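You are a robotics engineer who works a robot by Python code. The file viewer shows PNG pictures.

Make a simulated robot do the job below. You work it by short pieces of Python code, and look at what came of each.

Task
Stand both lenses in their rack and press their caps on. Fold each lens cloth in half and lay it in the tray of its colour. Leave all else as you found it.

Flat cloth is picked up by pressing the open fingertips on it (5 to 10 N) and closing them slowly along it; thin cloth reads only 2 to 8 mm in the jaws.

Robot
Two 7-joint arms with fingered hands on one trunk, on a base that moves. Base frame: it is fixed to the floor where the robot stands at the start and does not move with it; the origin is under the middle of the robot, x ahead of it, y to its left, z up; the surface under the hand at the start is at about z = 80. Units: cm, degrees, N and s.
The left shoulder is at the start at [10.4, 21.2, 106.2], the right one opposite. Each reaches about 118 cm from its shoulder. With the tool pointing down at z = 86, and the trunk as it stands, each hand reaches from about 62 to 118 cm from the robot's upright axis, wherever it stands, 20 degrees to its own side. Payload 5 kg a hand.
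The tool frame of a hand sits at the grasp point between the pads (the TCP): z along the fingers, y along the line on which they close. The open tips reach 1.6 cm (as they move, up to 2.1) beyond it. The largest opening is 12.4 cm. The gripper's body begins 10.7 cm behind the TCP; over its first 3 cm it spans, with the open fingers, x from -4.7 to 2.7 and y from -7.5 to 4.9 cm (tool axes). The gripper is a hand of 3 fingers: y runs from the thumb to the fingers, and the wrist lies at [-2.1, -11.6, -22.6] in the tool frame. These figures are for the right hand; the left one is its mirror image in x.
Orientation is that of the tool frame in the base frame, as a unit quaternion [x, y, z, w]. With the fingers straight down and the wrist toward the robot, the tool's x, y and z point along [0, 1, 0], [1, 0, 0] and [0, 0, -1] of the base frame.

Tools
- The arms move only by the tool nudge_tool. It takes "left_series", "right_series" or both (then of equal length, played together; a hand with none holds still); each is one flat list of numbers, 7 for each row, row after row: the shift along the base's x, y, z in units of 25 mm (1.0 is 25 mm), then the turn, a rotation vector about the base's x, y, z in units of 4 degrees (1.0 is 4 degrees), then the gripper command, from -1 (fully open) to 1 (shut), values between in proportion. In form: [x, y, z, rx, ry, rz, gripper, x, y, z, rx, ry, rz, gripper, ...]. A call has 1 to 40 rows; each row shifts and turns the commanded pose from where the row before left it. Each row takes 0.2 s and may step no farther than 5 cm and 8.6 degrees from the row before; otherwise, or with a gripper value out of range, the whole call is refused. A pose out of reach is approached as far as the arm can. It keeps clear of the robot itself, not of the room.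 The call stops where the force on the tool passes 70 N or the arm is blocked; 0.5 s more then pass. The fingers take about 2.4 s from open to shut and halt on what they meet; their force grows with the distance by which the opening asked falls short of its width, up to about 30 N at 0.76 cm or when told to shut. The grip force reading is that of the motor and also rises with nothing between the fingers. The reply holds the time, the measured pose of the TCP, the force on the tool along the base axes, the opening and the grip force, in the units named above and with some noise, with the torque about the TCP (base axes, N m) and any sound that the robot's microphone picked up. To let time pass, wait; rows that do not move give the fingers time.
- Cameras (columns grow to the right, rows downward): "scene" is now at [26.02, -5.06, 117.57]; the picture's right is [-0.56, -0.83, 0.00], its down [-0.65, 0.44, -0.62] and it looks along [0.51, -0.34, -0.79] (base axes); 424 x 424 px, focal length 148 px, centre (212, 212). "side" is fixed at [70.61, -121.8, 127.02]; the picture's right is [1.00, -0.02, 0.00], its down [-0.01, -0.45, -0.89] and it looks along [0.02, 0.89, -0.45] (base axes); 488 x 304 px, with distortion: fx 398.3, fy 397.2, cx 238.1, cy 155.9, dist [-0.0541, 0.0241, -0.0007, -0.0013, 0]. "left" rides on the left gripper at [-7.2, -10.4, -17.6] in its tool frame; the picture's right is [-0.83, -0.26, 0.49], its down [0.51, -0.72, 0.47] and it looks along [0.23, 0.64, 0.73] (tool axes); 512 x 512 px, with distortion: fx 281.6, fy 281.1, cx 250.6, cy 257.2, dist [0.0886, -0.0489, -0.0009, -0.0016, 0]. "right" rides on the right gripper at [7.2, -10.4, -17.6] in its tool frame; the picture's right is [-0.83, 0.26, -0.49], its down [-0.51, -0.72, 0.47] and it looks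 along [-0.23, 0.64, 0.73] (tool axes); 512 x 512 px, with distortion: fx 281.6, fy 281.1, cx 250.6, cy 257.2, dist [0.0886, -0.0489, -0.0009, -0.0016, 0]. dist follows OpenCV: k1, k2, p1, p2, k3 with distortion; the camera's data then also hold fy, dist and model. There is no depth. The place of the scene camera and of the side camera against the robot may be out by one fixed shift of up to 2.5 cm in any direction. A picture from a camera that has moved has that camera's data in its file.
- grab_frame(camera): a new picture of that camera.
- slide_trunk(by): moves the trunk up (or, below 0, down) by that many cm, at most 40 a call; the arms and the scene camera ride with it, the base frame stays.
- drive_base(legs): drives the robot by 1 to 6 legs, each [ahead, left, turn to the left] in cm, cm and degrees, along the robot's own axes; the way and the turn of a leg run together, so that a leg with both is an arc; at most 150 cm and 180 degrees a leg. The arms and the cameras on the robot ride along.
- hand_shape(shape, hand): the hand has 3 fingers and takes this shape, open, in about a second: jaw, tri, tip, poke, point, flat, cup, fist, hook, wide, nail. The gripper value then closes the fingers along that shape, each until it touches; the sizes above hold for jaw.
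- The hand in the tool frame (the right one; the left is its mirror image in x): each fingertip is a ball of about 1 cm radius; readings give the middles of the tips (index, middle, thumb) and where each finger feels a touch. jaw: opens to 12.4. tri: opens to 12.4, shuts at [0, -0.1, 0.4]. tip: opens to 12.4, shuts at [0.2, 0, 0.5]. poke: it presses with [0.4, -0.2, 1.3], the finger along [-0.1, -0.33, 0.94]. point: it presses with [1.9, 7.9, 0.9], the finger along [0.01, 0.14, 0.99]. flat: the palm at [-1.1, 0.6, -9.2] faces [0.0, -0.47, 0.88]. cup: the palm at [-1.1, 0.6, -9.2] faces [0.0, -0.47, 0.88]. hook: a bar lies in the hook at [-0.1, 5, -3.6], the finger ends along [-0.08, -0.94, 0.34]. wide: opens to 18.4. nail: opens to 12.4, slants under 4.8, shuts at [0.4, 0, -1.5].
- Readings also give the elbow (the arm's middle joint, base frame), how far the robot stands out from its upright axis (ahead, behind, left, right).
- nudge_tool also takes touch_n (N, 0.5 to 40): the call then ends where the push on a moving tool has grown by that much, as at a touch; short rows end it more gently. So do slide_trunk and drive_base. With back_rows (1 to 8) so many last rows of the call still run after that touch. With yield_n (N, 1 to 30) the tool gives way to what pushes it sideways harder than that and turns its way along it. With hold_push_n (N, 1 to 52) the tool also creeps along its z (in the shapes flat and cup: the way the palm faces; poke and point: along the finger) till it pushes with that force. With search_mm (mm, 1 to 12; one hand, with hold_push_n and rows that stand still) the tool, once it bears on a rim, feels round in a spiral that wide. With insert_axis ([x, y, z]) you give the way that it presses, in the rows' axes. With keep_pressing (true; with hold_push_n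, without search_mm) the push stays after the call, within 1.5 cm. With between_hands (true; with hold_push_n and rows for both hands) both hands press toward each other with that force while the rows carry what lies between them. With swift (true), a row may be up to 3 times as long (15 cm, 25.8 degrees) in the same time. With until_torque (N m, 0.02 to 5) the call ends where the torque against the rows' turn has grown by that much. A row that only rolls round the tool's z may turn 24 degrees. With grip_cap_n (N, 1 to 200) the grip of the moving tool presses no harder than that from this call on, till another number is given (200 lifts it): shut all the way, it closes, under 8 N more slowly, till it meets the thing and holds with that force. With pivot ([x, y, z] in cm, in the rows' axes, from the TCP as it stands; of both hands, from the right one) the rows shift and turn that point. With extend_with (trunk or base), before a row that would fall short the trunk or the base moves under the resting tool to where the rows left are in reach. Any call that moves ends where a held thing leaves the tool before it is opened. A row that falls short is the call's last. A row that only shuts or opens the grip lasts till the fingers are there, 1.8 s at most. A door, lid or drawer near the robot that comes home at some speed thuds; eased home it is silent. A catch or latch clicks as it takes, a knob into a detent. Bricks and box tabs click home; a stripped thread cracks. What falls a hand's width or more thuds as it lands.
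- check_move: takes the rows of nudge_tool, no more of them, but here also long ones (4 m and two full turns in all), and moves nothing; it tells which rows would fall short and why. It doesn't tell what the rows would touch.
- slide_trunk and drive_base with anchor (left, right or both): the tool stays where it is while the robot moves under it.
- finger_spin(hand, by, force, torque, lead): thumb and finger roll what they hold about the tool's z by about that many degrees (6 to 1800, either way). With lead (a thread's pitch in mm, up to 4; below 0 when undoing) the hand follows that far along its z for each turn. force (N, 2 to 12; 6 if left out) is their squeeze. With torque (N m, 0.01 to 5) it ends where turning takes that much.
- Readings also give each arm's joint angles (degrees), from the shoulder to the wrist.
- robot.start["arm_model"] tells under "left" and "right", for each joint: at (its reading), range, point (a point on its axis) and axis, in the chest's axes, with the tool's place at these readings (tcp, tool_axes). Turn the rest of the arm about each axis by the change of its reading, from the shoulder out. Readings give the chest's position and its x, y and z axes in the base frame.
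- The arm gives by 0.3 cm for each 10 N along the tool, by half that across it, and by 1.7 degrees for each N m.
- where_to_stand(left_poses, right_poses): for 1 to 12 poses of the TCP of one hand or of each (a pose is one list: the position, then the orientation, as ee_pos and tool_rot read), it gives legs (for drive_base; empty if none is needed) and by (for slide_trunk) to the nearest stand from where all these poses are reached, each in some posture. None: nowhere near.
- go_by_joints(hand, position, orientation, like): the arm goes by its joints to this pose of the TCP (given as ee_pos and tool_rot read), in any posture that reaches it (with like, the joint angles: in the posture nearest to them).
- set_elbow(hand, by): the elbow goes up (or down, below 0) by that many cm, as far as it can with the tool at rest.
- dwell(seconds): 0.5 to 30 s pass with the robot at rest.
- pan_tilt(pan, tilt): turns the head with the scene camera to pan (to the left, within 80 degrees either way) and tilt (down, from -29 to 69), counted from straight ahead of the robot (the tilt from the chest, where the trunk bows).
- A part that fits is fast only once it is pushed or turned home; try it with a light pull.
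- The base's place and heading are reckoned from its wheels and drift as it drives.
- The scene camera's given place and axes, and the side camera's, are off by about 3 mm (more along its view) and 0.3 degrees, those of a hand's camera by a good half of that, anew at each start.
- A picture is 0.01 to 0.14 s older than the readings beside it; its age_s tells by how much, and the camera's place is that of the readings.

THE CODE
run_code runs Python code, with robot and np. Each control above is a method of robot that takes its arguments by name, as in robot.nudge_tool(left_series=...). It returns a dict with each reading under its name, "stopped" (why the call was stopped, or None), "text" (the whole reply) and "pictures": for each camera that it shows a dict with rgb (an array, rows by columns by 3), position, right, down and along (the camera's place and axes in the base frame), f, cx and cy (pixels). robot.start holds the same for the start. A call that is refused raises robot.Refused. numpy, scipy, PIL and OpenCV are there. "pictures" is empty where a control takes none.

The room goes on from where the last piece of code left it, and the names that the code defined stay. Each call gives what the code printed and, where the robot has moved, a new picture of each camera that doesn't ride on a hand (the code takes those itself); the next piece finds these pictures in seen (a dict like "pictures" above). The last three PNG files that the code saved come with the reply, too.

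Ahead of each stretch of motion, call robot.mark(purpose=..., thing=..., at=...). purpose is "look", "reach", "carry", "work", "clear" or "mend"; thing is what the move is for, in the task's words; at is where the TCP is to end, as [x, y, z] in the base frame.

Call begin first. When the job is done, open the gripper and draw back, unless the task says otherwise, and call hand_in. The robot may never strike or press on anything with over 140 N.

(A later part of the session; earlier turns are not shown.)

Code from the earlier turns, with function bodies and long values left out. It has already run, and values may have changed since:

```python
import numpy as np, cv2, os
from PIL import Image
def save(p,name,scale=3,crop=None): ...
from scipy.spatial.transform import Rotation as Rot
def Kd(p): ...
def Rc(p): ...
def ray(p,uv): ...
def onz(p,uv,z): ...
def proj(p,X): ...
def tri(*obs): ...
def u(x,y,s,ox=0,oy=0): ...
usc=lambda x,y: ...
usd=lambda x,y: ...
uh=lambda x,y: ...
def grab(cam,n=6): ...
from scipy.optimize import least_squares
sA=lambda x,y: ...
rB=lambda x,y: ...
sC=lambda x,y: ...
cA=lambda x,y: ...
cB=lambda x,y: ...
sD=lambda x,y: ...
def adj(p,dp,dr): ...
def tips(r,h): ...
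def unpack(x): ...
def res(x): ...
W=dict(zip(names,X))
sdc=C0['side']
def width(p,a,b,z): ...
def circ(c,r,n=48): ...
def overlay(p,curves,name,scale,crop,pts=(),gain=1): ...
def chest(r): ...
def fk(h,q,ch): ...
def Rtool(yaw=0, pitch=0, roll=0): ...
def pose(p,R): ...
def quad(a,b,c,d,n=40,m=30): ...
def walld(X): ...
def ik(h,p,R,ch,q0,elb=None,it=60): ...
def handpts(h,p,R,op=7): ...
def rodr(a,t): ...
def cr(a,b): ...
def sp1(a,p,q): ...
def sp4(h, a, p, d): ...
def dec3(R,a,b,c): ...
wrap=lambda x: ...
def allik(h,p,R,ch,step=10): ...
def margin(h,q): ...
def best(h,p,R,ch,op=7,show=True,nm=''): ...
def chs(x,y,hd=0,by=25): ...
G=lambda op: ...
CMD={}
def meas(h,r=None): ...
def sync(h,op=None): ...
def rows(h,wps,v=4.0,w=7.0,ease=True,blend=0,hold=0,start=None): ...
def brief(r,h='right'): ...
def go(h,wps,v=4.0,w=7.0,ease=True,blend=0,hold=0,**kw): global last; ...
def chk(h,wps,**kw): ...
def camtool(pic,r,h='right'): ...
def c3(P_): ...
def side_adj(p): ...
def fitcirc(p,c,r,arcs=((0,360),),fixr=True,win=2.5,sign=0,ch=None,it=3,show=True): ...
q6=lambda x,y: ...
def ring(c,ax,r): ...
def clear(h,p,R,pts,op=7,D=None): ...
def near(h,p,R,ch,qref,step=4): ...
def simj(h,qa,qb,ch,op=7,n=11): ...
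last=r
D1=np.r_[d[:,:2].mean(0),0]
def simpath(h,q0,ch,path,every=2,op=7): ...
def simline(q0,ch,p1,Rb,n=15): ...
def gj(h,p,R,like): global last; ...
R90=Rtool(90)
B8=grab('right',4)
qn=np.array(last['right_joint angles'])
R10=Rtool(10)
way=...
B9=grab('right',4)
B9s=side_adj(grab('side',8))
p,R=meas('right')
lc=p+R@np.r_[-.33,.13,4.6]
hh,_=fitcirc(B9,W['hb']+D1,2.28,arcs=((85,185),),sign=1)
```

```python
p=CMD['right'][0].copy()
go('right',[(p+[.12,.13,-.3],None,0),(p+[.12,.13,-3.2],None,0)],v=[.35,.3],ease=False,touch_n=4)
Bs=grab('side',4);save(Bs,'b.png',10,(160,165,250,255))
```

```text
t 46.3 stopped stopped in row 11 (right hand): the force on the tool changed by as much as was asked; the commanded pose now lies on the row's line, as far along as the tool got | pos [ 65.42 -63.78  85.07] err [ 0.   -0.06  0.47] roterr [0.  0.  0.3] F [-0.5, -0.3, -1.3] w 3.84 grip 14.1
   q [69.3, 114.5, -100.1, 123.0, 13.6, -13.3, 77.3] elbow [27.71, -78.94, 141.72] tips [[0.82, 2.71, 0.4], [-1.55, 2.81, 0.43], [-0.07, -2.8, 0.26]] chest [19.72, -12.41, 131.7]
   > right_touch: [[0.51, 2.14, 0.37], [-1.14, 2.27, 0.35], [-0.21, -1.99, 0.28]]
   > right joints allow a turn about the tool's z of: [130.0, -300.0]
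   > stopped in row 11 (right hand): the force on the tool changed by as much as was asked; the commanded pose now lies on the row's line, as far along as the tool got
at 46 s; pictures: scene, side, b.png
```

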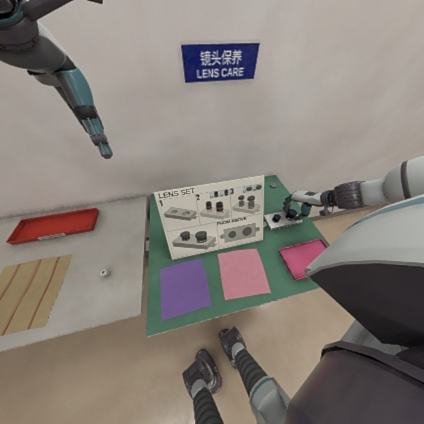

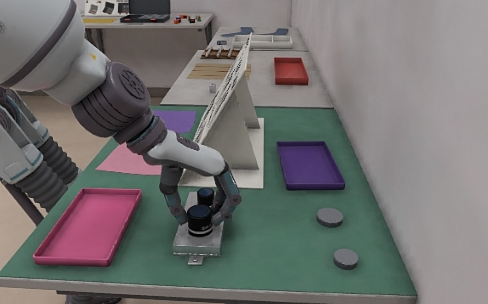

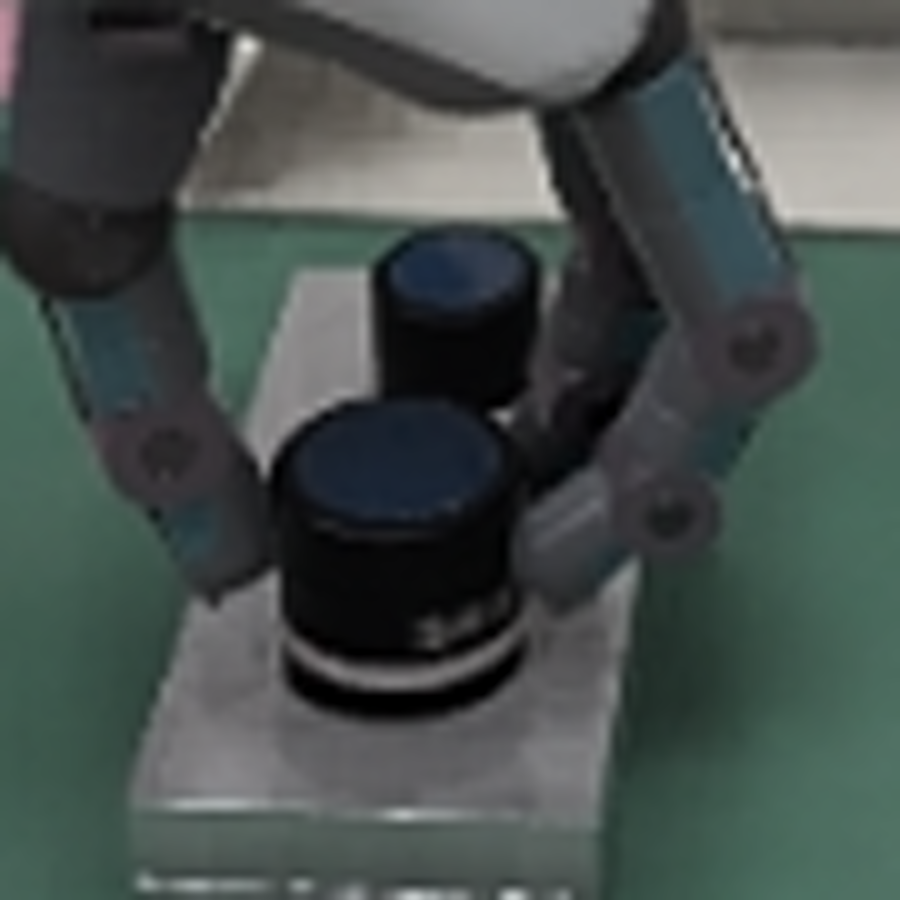

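```python
p=CMD['right'][0].copy()
robot.mark(purpose="clear",thing="large lens",at=[float(p[0]),float(p[1]),90])
go('right',[(None,None,6.2)],ease=False)
R30=Rtool(30)
cs=W['caps']+D1;t=cs-R30@np.array([-.33,.12,0])
way=[(p+[0,0,4.5],None,6.2),([78,-68,90],Rtool(22),6.2),([t[0],t[1],86],R30,6.0)]
s,c=rows('right',way,blend=.8);simpath('right',last['right_joint angles'],chest(last),rows.path,3)
robot.mark(purpose="reach",thing="small cap",at=[float(t[0]),float(t[1]),81.5])
go('right',way,v=[2,4,3],blend=.8)
B10=grab('right',4);B10s=side_adj(grab('side',8))
c,rr=fitcirc(B10,cs,2.02,arcs=((-30,120),),fixr=False,sign=-1,win=4)
overlay(B10,[circ(c,rr),circ([c[0],c[1],80.05],rr)],'a.png',5,(130,230,350,430),gain=1.4)
save(B10s,'b.png',10,(160,165,250,255))
```

```text
t 48.5 stopped None | pos [ 65.4  -63.8   85.09] err [-0.02 -0.02  0.02] roterr [-0.16 -0.01  0.  ] F [0.8, -0.1, -0.1] w 5.95 grip 0.0
   q [69.3, 114.5, -100.1, 123.0, 13.6, -13.3, 77.3] elbow [27.71, -78.94, 141.72] tips [[0.8, 4.03, 0.55], [-1.55, 4.09, 0.42], [-0.13, -4.11, 0.3]] chest [19.67, -12.39, 131.71]
   > left_mean force: [-0.06, 0.05, -0.06]
   > right_mean force: [-0.08, 0.22, -0.34]
   > right joints allow a turn about the tool's z of: [130.0, -300.0]
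    [ 65.4 -63.8  86.6] [ 66. 116. -97. 124.  16. -13.  76.] 0.0 [ 28. -79. 143.] (14.1, 22.6, 27.8)
    [ 72.5 -66.1  89.8] [ 41. 115. -72. 115.  26.  -1.  71.] 0.0 [ 35. -77. 147.] (16.4, 22.6, 20.6)
    [ 83.  -69.   88.3] [  7. 112. -42.  97.  23.  14.  76.] 0.0 [ 46. -74. 146.] (17.3, 23.9, 10.0)
    [ 89.9 -70.3  86. ] [-17. 110. -20.  83.  17.  22.  82.] 0.0 [ 52. -72. 141.] (19.9, 24.0, 3.0)
t 51.5 stopped None | pos [ 90.01 -70.32  86.19] err [ 0.07 -0.04  0.19] roterr [ 0.07  0.35 -0.26] F [-0.3, -0.7, -0.4] w 6.12 grip 0.0
   q [-17.2, 109.8, -18.8, 82.4, 14.0, 21.6, 84.5] elbow [51.56, -72.65, 141.45] tips [[0.8, 4.03, 0.55], [-1.61, 3.99, 0.39], [0.01, -4.05, 0.3]] chest [19.64, -12.42, 131.81]
   > right joints allow a turn about the tool's z of: [220.0, -360.0]
  fit [ 90.13 -70.57  81.14] 2.016 n 50 rms 0.15
at 52 s; pictures: scene, side, a.png, b.png
```

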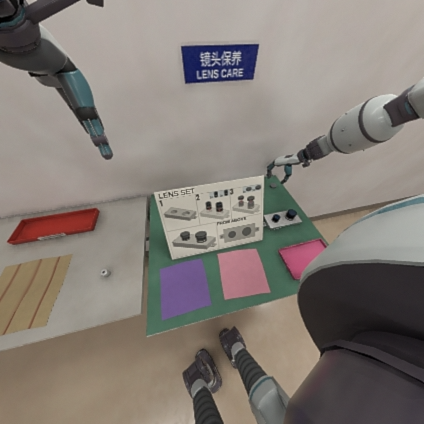

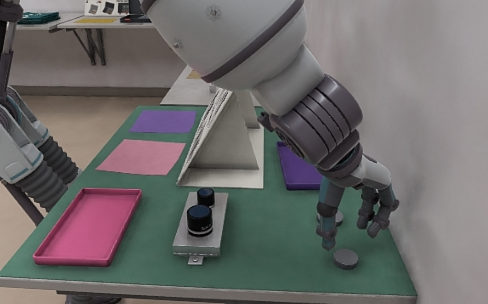

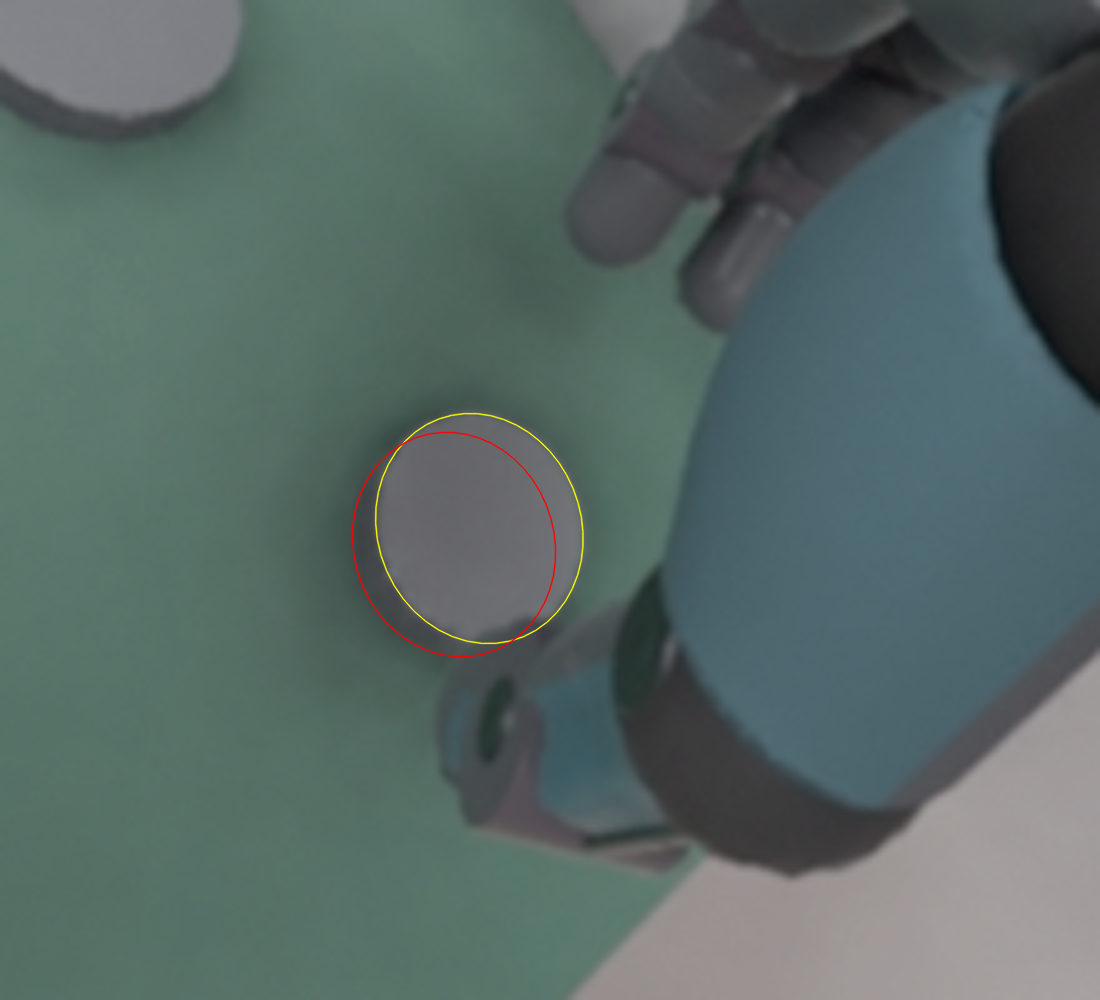

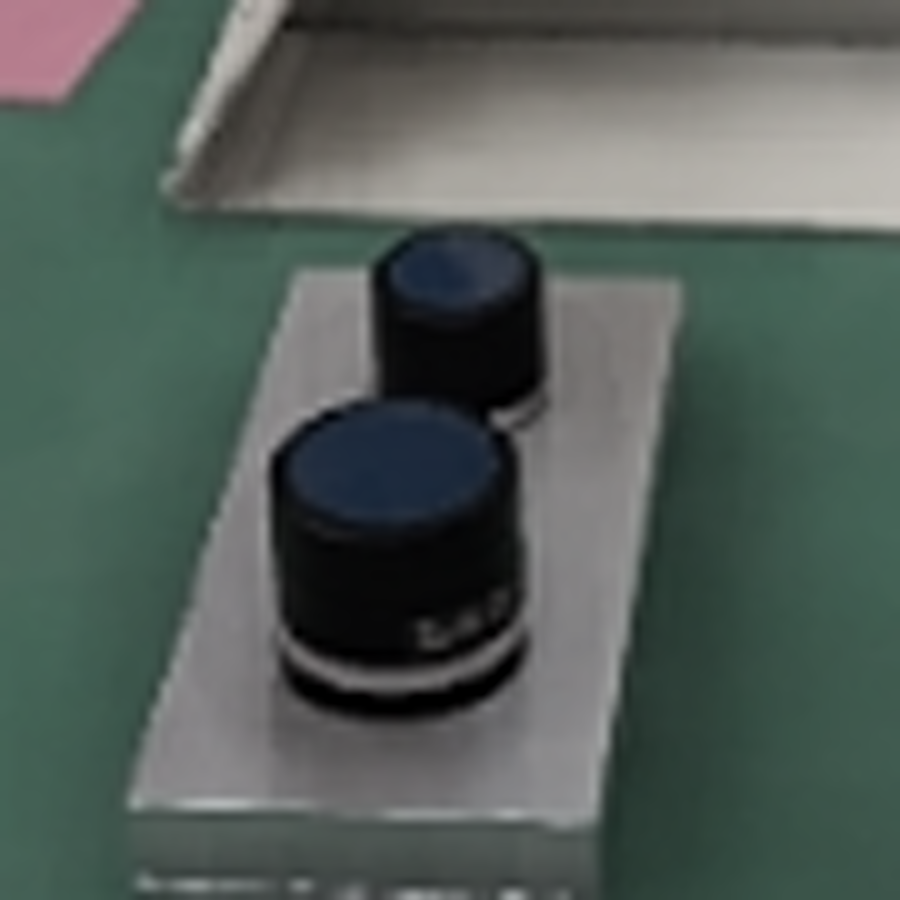

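```python
LS_top=fitcirc(B10s,[66.37,-56.38,85.2],1.65,arcs=((-10,190),),fixr=False,sign=1)
LB_top=fitcirc(B10s,[65.75,-64.36,86.05],2.14,arcs=((-10,40),(100,190)),fixr=False,sign=1)
p=CMD['right'][0].copy()
go('right',[([p[0]-.14,p[1]-.02,82.4],None,5.5)],v=1.6,ease=False)
go('right',[([p[0]-.14,p[1]-.02,80.9],None,5.5)],v=.25,ease=False,touch_n=3)
Bs=grab('side',4);save(Bs,'b.png',10,(300,200,410,290))
```

```text
fit [ 66.44 -56.05  85.2 ] 1.539 n 66 rms 0.53
  fit [ 65.77 -64.14  86.05] 2.157 n 47 rms 0.21
t 52.7 stopped None | pos [ 89.88 -70.43  82.57] err [ 0.08 -0.13  0.17] roterr [ 0.02  0.26 -0.26] F [-0.2, -0.3, 0.0] w 5.55 grip 0.1
   q [-25.4, 106.9, -10.9, 80.1, 13.1, 20.7, 83.2] elbow [52.04, -72.88, 138.06] tips [[0.87, 3.7, 0.51], [-1.62, 3.73, 0.4], [-0.02, -3.77, 0.32]] chest [19.63, -12.41, 131.81]
   > right joints allow a turn about the tool's z of: [220.0, -360.0]
t 54.5 stopped stopped in row 6 (right hand): the force on the tool changed by as much as was asked; the commanded pose now lies on the row's line, as far along as the tool got | pos [ 89.77 -70.32  81.6 ] err [-0.03 -0.02  0.7 ] roterr [ 0.02  0.26 -0.26] F [0.6, -0.3, 0.4] w 5.58 grip 0.1
   q [-28.0, 106.2, -8.4, 79.4, 13.0, 20.6, 82.7] elbow [51.87, -73.34, 137.27] tips [[0.82, 3.74, 0.52], [-1.59, 3.73, 0.42], [0.03, -3.83, 0.28]] chest [19.65, -12.41, 131.81]
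   > right_touch: [[1.23, 3.87, 1.64], -, -]
   > right joints allow a turn about the tool's z of: [220.0, -80.0]
   > stopped in row 6 (right hand): the force on the tool changed by as much as was asked; the commanded pose now lies on the row's line, as far along as the tool got
at 54 s; pictures: scene, side, b.png
```

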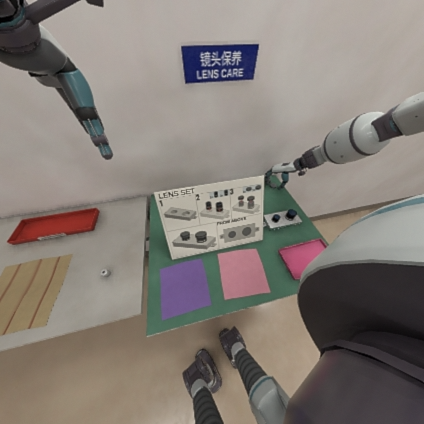

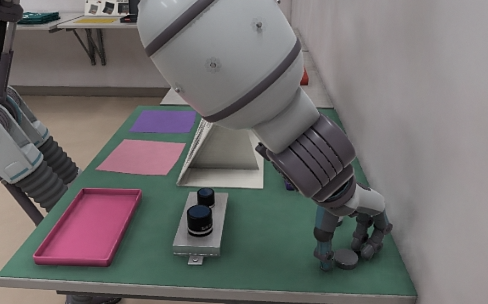

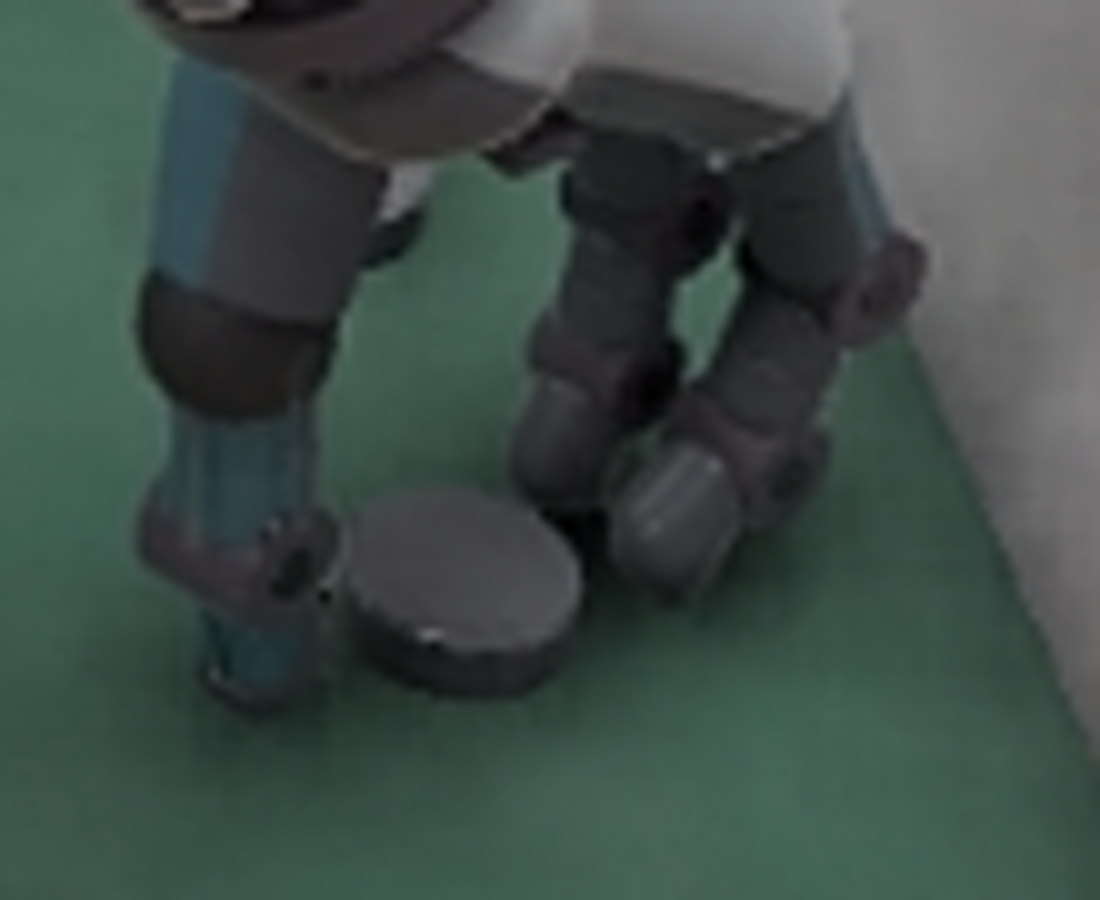

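```python
p=CMD['right'][0].copy()
Rc30=Rtool(30,-2)
Rn=CMD['right'][1]@Rot.from_euler('x',-2,degrees=True).as_matrix()
s,c=rows('right',[(p+[0,0,-.12],Rn,5.0)],ease=False)
s+=[0,0,0,0,0,0,1]
r=robot.nudge_tool(right_series=s,grip_cap_n=12);last=r;c[2]=0;CMD['right']=c;brief(r)
Bs=grab('side',4);save(Bs,'b.png',10,(300,200,410,290))
B11=grab('right',4);save(B11,'a.png',5,(150,230,350,420))
```

```text
t 56.9 stopped None | pos [ 89.62 -70.24  81.73] err [-0.15  0.08  0.25] roterr [-0.32  0.15 -0.  ] F [-4.1, -1.7, 7.6] w 2.68 grip 11.6
   q [-26.2, 104.4, -8.7, 79.9, 12.7, 20.2, 81.4] elbow [50.86, -73.37, 136.48] tips [[0.97, 1.81, 0.48], [-1.63, 1.91, 0.49], [-0.15, -3.34, 0.37]] chest [19.58, -12.35, 131.99]
   > right_touch: [[0.65, 1.04, 0.62], [-1.32, 1.23, 0.61], [0.06, -3.01, 0.98]]
   > right joints allow a turn about the tool's z of: [220.0, -90.0]
at 57 s; pictures: scene, side, b.png, a.png
```

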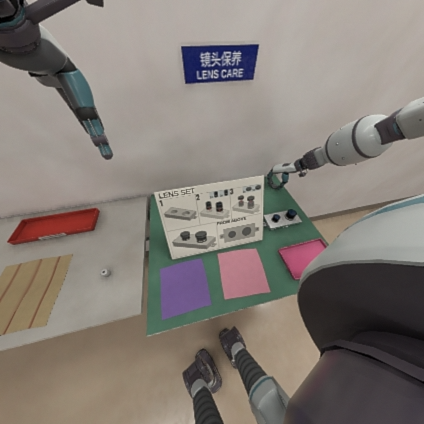

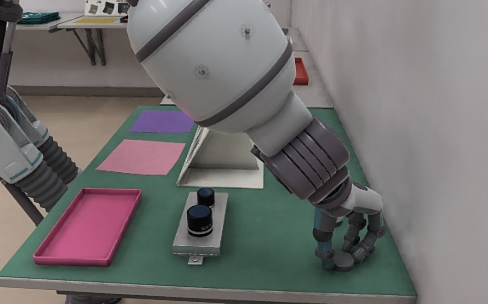

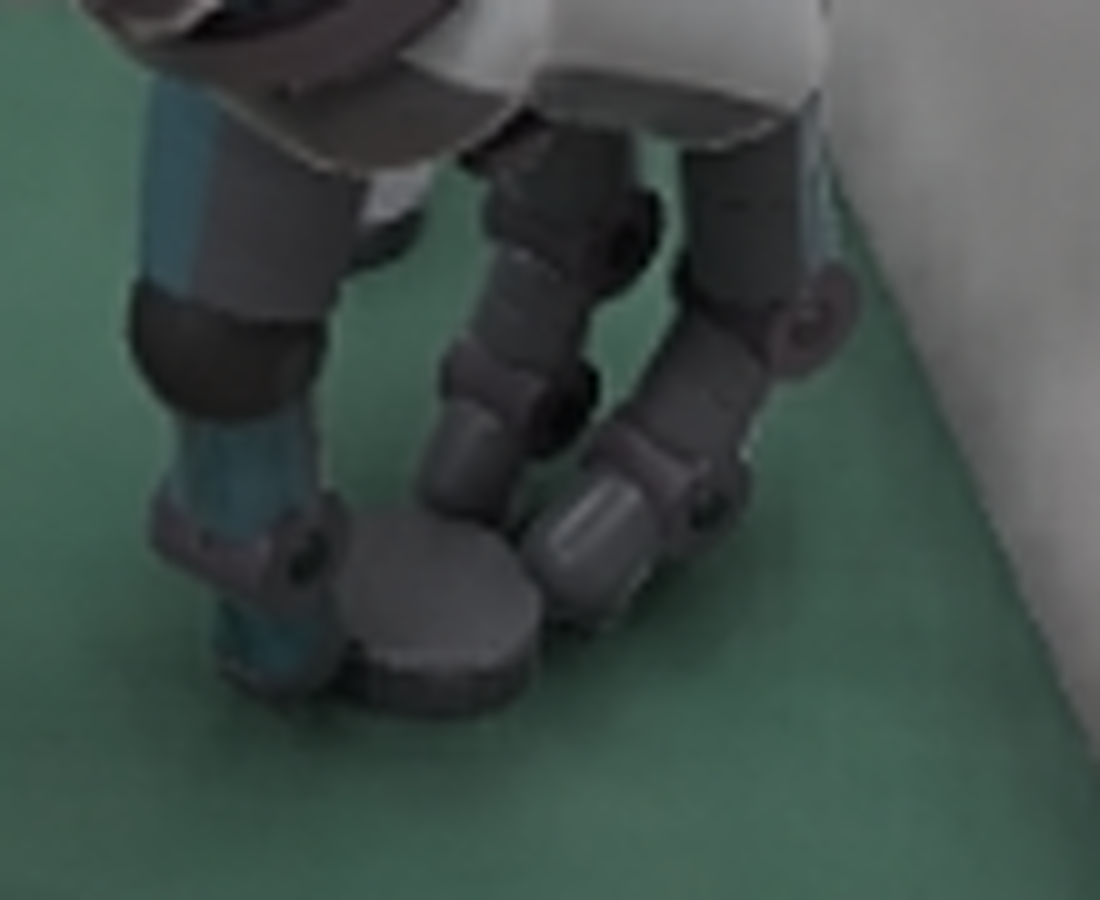

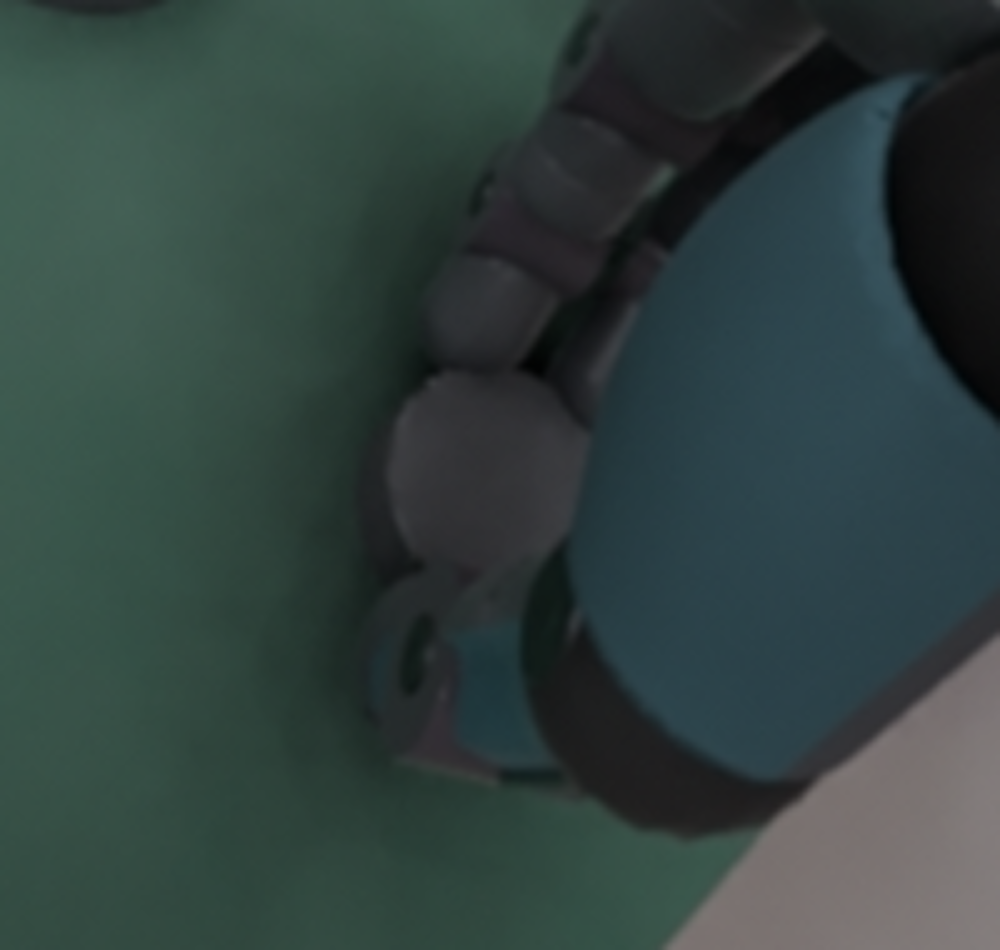

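```python
robot.mark(purpose="carry",thing="small cap",at=[66,-56.1,86.5])
p=CMD['right'][0].copy()
go('right',[(p+[0,0,.6],None,0),(p+[0,0,2.5],None,0)],v=[.2,.7],ease=False)
Bs=grab('side',4);save(Bs,'b.png',10,(300,190,410,280))
B11=grab('right',4);save(B11,'a.png',5,(150,230,350,420))
```

```text
t 58.7 stopped None | pos [ 89.79 -70.15  83.88] err [ 0.02  0.17 -0.1 ] roterr [-0.04 -0.27 -0.  ] F [-0.2, -0.7, -0.9] w 2.66 grip 12.1
   q [-19.0, 105.6, -15.2, 81.7, 13.3, 20.5, 81.6] elbow [50.14, -73.62, 138.61] tips [[0.92, 1.64, 0.46], [-1.61, 2.07, 0.5], [-0.06, -2.69, 0.36]] chest [19.55, -12.45, 131.91]
   > right_touch: [[0.32, 1.65, 1.39], [-1.24, 1.71, 1.58], [-0.03, -1.97, 0.49]]
   > right joints allow a turn about the tool's z of: [220.0, -360.0]
at 59 s; pictures: scene, side, b.png, a.png
```

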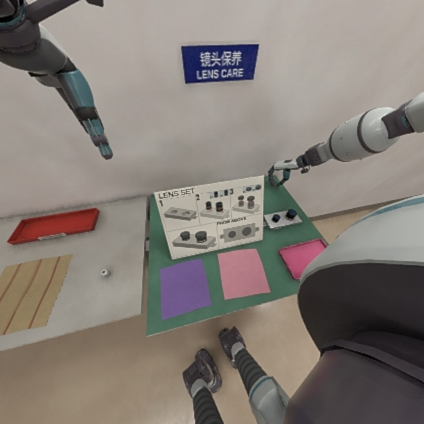

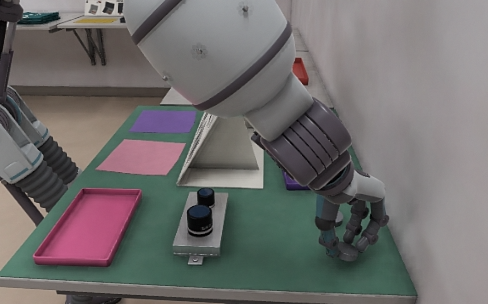

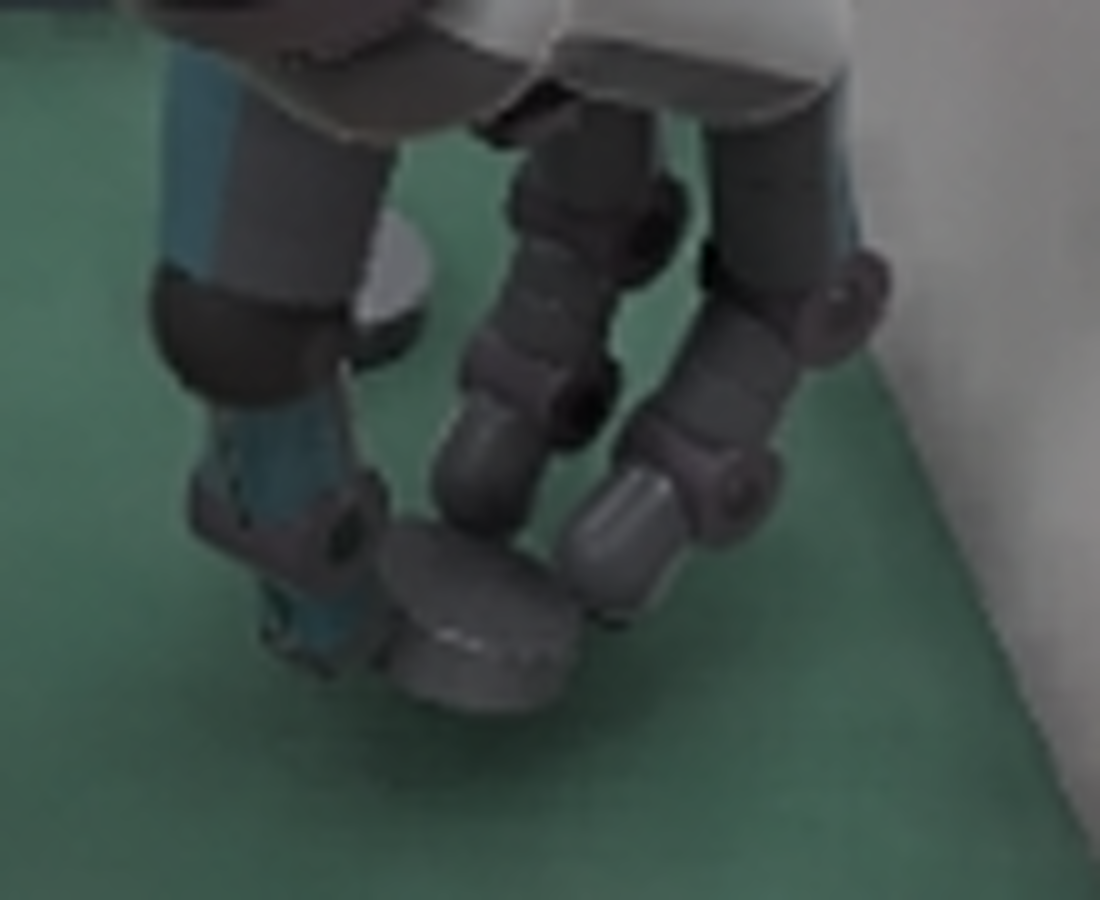

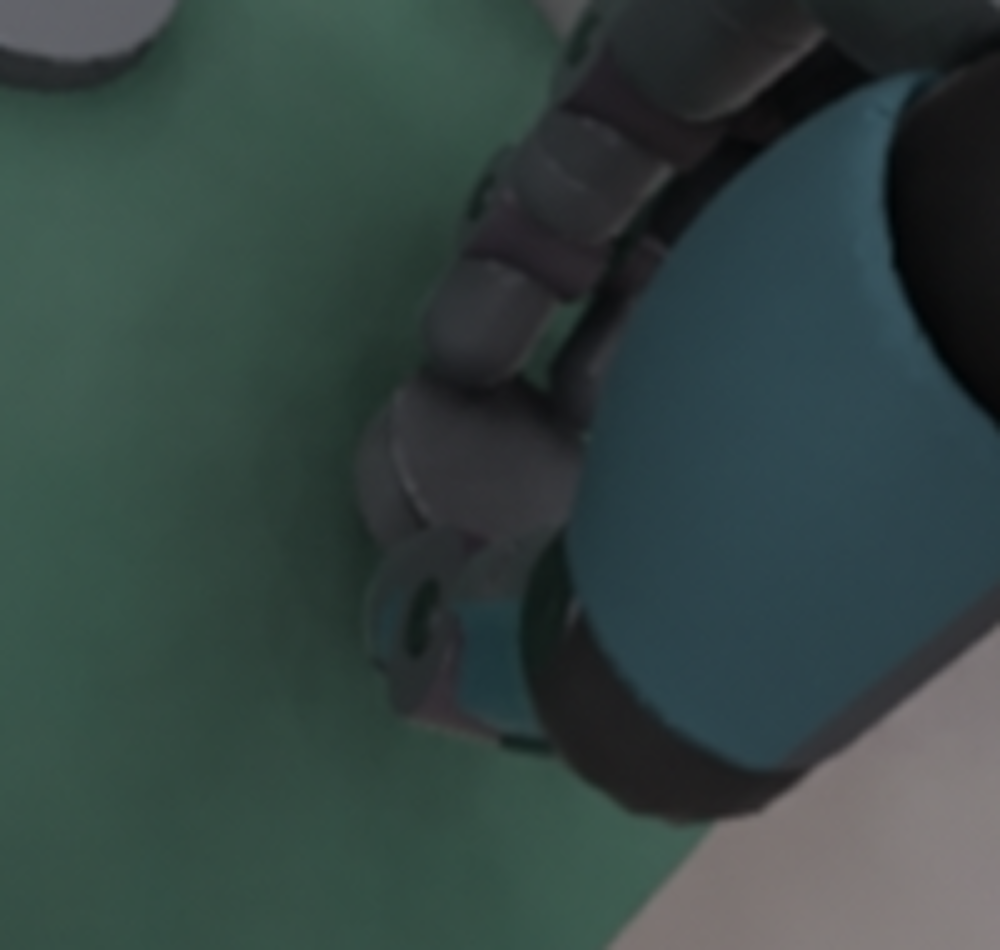

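```python
def side_now(n=8):
    q=side_adj(grab('side',n));q['position']=np.array(sdc['position'])+D1;return q
Hs=side_now(10);Hh=grab('right',8)
def disc(c,n,r,k=72):
    n=n/np.linalg.norm(n);e1=np.array([1.,0,0])-n*n[0];e1/=np.linalg.norm(e1);e2=np.cross(n,e1);a=np.linspace(0,2*np.pi,k)[:,None];return c+r*(np.cos(a)*e1+np.sin(a)*e2)
def dcurve(U,q):
    a=U[:-1];d=U[1:]-a;t=np.clip(((q-a)*d).sum(1)/(d*d).sum(1),0,1);e=q-(a+t[:,None]*d);i=np.argmin((e*e).sum(1));return np.linalg.norm(e[i])*np.sign(d[i,0]*e[i,1]-d[i,1]*e[i,0])
def fitcap(obs,c0,n0,r,h=1.1,sig=None):
    def f(x):
        n=np.array([x[3],x[4],1.]);n/=np.linalg.norm(n);out=[]
        for pic,top,bot in obs:
            for pts,c in((top,x[:3]),(bot,x[:3]-h*n)):
                U=proj(pic,disc(c,n,r,144));out+=[dcurve(U,np.array(q)) for q in pts]
        return np.array(out)
    so=least_squares(f,np.r_[c0,n0[0]/n0[2],n0[1]/n0[2]],loss='soft_l1',f_scale=.4,diff_step=None,x_scale=[1,1,1,.3,.3]);x=so.x;n=np.array([x[3],x[4],1.]);n/=np.linalg.norm(n)
    print('cap top',x[:3],'normal',np.round(n,3),'tilt',round(np.degrees(np.arccos(n[2])),1),'rms',round(np.sqrt(np.mean(so.fun**2)),2));return x[:3],n
h5=lambda L:[u(x,y,5,150,230) for x,y in L];s10=lambda L:[u(x,y,10,300,190) for x,y in L]
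obs=[(Hh,h5([(405,385),(393,410),(391,440),(397,470),(410,500),(427,525)]),h5([(372,425),(358,460),(357,490),(365,520),(380,545)])),
     (Hs,s10([(380,560),(400,600),(440,632),(480,648),(530,652),(570,635),(540,565),(430,520),(395,520)]),s10([(390,675),(430,700),(480,713),(530,708),(565,690)]))]
cc,cn=fitcap(obs,np.array([89.8,-70.4,83.]),np.array([.25,.15,1]),2.02)
overlay(Hh,[disc(cc,cn,2.02),disc(cc-1.1*cn,cn,2.02)],'a.png',12,(205,285,285,365),gain=2)
overlay(Hs,[disc(cc,cn,2.02),disc(cc-1.1*cn,cn,2.02)],'b.png',22,(325,230,370,270),gain=2)
```

```text
cap top [ 89.94 -70.69  83.06] normal [0.2  0.16 0.97] tilt 14.6 rms 0.7
at 59 s; pictures: a.png, b.png
```

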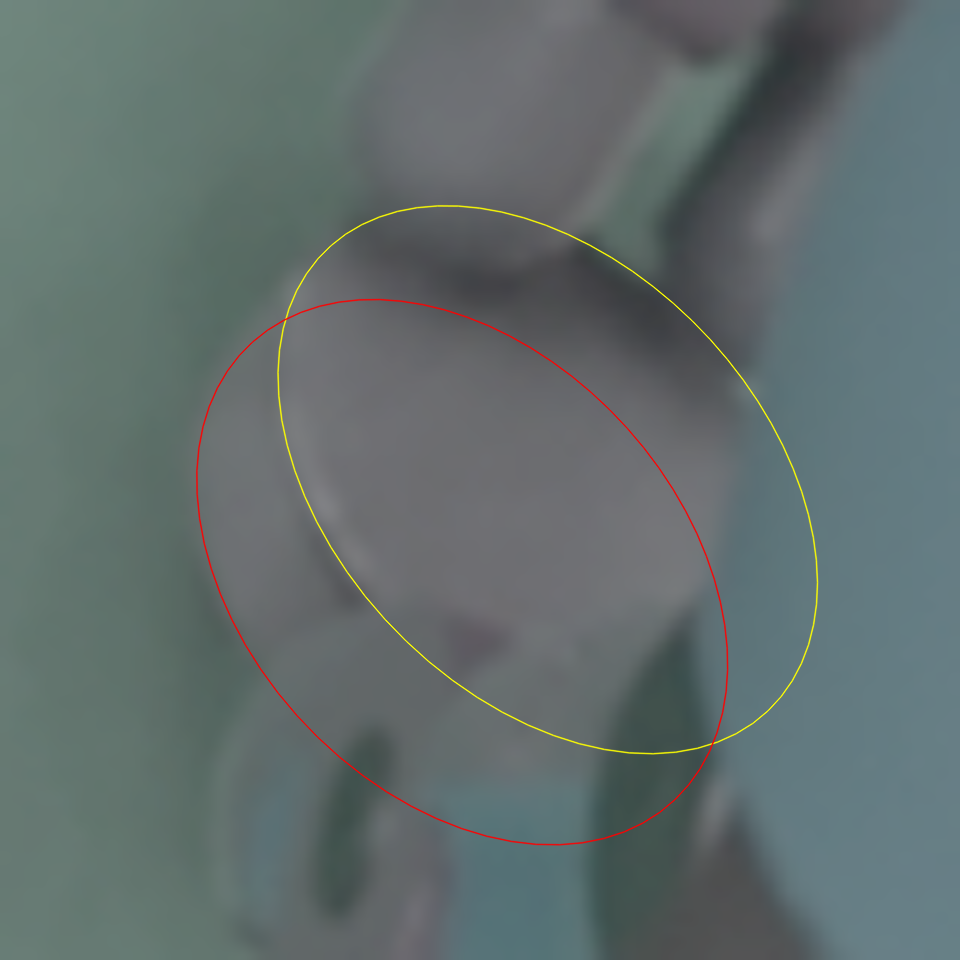

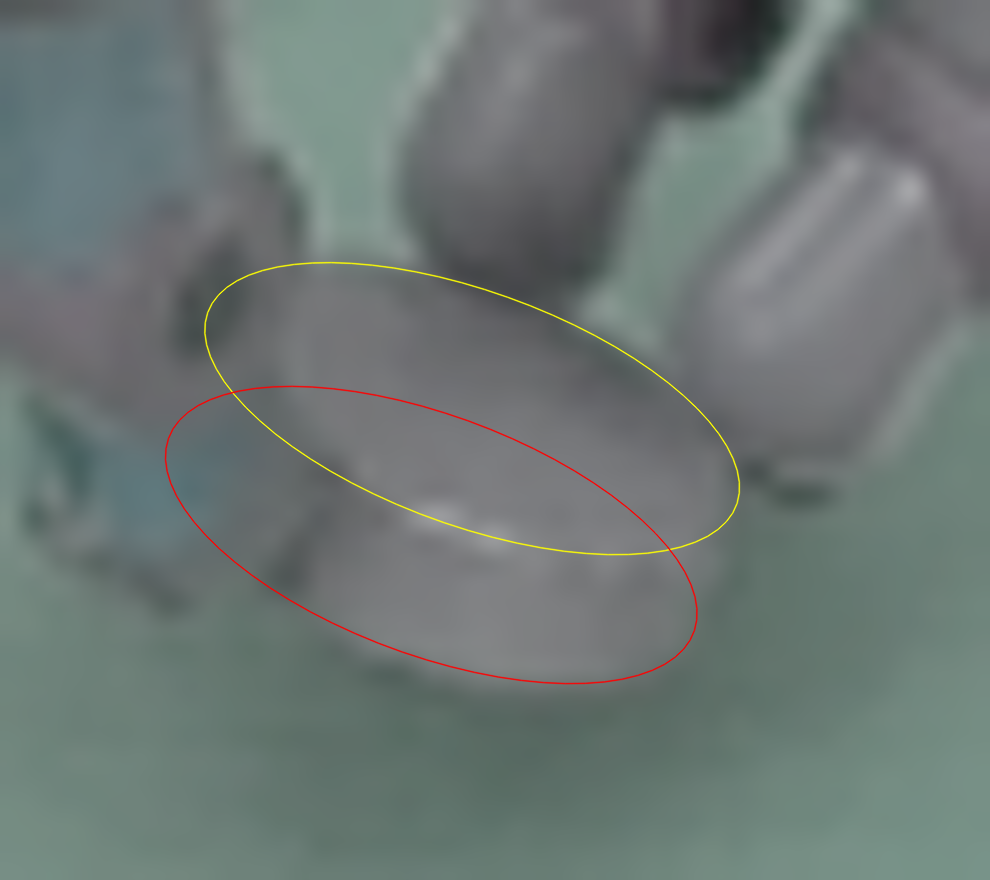

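```python
p,R=meas('right')
cap_t=R.T@(cc-p);cap_n=R.T@cn;print(cap_t,cap_n)
def level(Rw,n_t):
    n=Rw@n_t;k=np.cross(n,[0,0,1.]);s=np.linalg.norm(k);return Rot.from_rotvec(k/s*np.arcsin(s)).as_matrix()@Rw
Rl=level(Rtool(0),cap_n);print(Rl)
LS=np.array([66.37,-56.35,85.2])+D1
t=LS+[0,0,2.1]-Rl@cap_t;print(t)
way=[([87,-68,89],None,0),(t+[1,-.5,2.5],Rl,0),(t,Rl,0)]
s,c=rows('right',way,v=3,blend=.8);simpath('right',last['right_joint angles'],chest(last),rows.path,3)
go('right',way,v=[2,2.5,1.2],w=5,blend=.8)
Hs=side_now(10);Hh=grab('right',8)
p,R=meas('right');cc=p+R@cap_t;cn=R@cap_n
overlay(Hh,[disc(cc,cn,2.02),disc(cc-1.1*cn,cn,2.02),circ(LS,1.65)],'a.png',11,(195,285,285,385),gain=1.8)
overlay(Hs,[disc(cc,cn,2.02),disc(cc-1.1*cn,cn,2.02),circ(LS,1.65)],'b.png',20,(180,165,232,215),gain=1.8)
```

```text
[-0.54 -0.16  0.82] [ 0.04  0.28 -0.96]
[[-0.01  0.96  0.28]
 [ 1.   -0.01  0.04]
 [ 0.04  0.28 -0.96]]
[ 66.03 -55.69  88.15]
    [ 89.3 -69.9  84.9] [-15. 107. -19.  83.  14.  20.  82.] 0.0 [ 50. -74. 140.] (19.8, 23.9, 4.9)
    [ 84.4 -66.5  89.2] [ 12. 109. -43.  98.  20.  11.  77.] 0.0 [ 44. -75. 144.] (15.4, 22.1, 10.2)
    [ 77.  -62.1  89.8] [ 70. 109. -91. 116.  21.  -8.  70.] 0.0 [ 31. -79. 139.] (12.3, 18.7, 18.3)
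    [ 69.6 -57.7  90.4] [ 100.  119. -119.  131.    3.  -25.   82.] 0.0 [ 20. -80. 133.] (8.7, 19.2, 26.6)
    [ 66.  -55.7  88.2] [ 109.  123. -131.  135.   -7.  -30.   87.] 0.0 [ 16. -79. 129.] (7.4, 19.7, 30.5)
t 62.9 stopped None | pos [ 66.03 -55.48  88.23] err [-0.    0.21  0.08] roterr [-0.11 -0.06  0.06] F [-1.1, 0.0, -0.3] w 2.57 grip 11.5
   q [102.2, 119.9, -127.9, 135.3, -14.3, -31.5, 96.9] elbow [19.13, -79.14, 131.51] tips [[0.92, 1.64, 0.46], [-1.64, 2.12, 0.5], [-0.06, -2.69, 0.36]] chest [19.68, -12.42, 131.72]
   > right_touch: [[0.37, 1.64, 1.36], [-0.93, 1.71, 1.63], [-0.03, -1.85, 0.48]]
   > right joints allow a turn about the tool's z of: [100.0, -290.0]
at 63 s; pictures: scene, side, a.png, b.png
```

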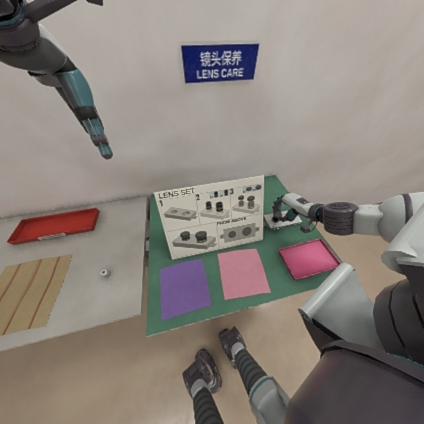

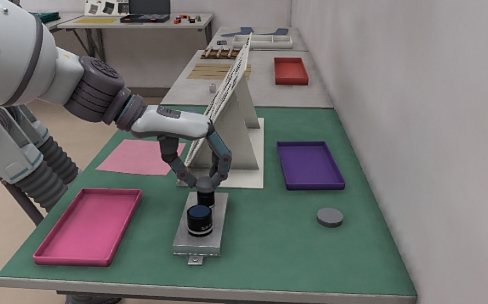

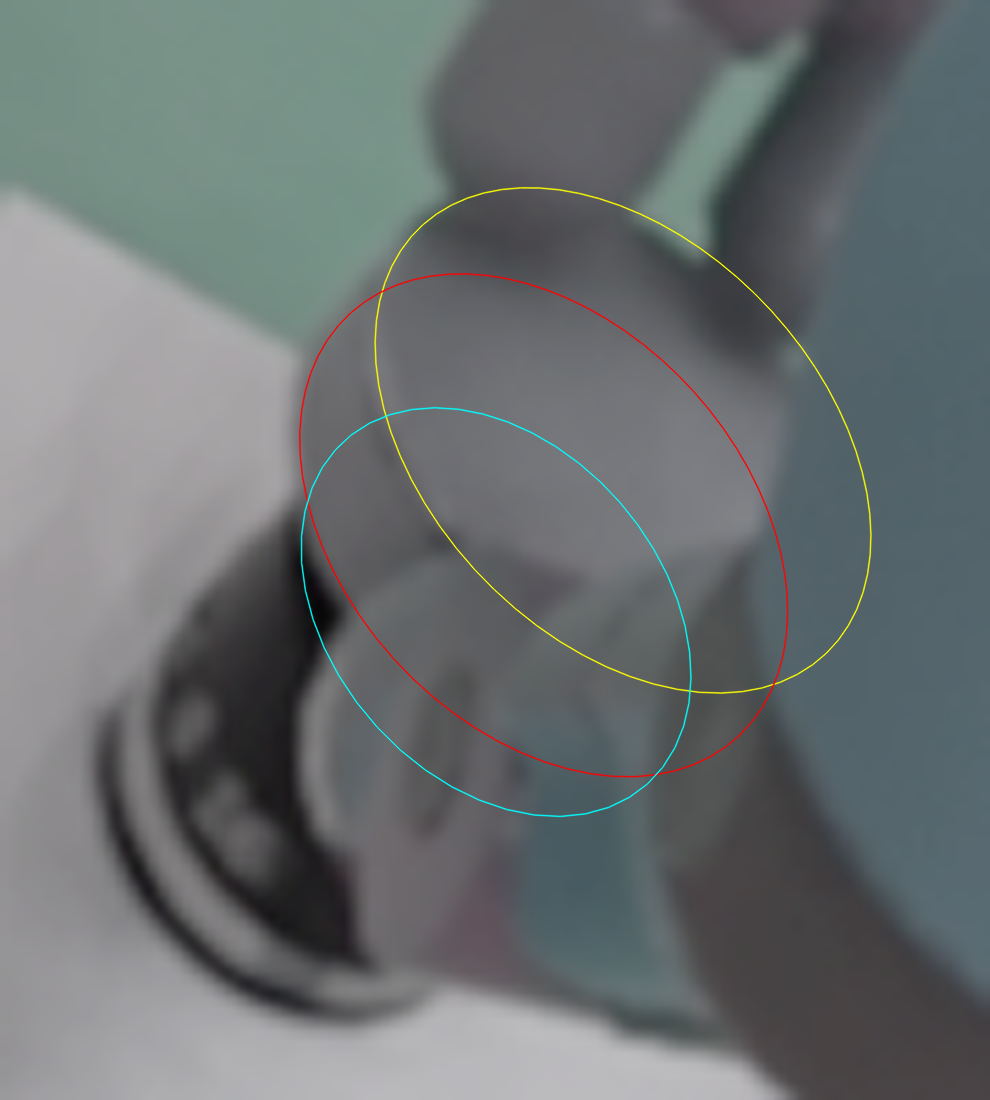

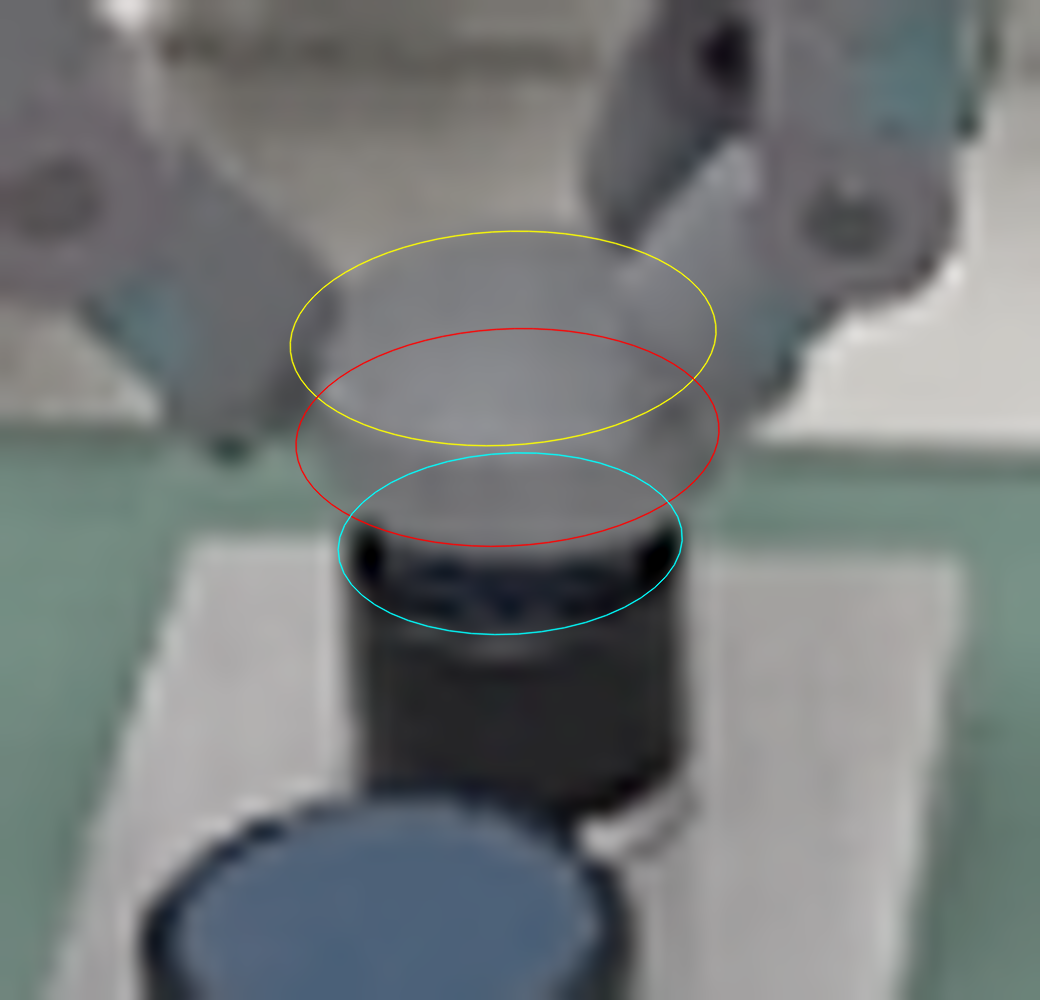

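```python
off9=hh-np.array([65.75,-64.32,hh[2]])
for z in(84.8,85.0,85.2):
    a,ra=fitcirc(B9,np.array([66.37,-56.35,z])+off9,1.65,arcs=((-80,90),),fixr=False,sign=1,show=False)
    g,rg=fitcirc(B9,np.array([66.37,-56.35,z])+off9,1.35,fixr=False,sign=-1,ch=2,show=False)
    b,rb=fitcirc(B10s,[66.37,-56.35,z],1.35,fixr=False,sign=-1,ch=2,show=False,win=1.5)
    print(z,a-off9,ra,g-off9,rg,b,rb)
overlay(B10s,[circ([66.38,-56.35,85.0],1.65),circ([66.38,-56.35,85.0],1.35),circ([65.75,-64.32,86.05],2.15)],'c.png',18,(180,180,225,240),gain=1.8)
def enh(pic,crop,scale,lo,hi,name):
    im=pic['rgb'][crop[1]:crop[3],crop[0]:crop[2]].astype(float);im=np.clip((im-lo)/(hi-lo),0,1)*255
    Image.fromarray(cv2.resize(im.astype(np.uint8),None,fx=scale,fy=scale,interpolation=cv2.INTER_CUBIC)).save(name)
Hs=side_now(24)
enh(Hs,(180,165,232,215),20,30,130,'b.png');enh(Hh,(195,285,285,385),11,20,110,'a.png')
```

```text
84.8 [ 66.62 -56.43  84.8 ] 1.658813757850415 [ 66.71 -56.41  84.8 ] 1.35888722191742 [ 66.39 -55.81  84.8 ] 1.3118098996461913
85.0 [ 66.49 -56.46  85.  ] 1.641659397033307 [ 66.59 -56.44  85.  ] 1.3455472016751615 [ 66.42 -56.14  85.  ] 1.3048001337101474
85.2 [ 66.37 -56.48  85.2 ] 1.6259104984305022 [ 66.46 -56.46  85.2 ] 1.3324112526446248 [ 66.44 -56.46  85.2 ] 1.2979590963781735
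at 63 s; pictures: c.png, b.png, a.png
```

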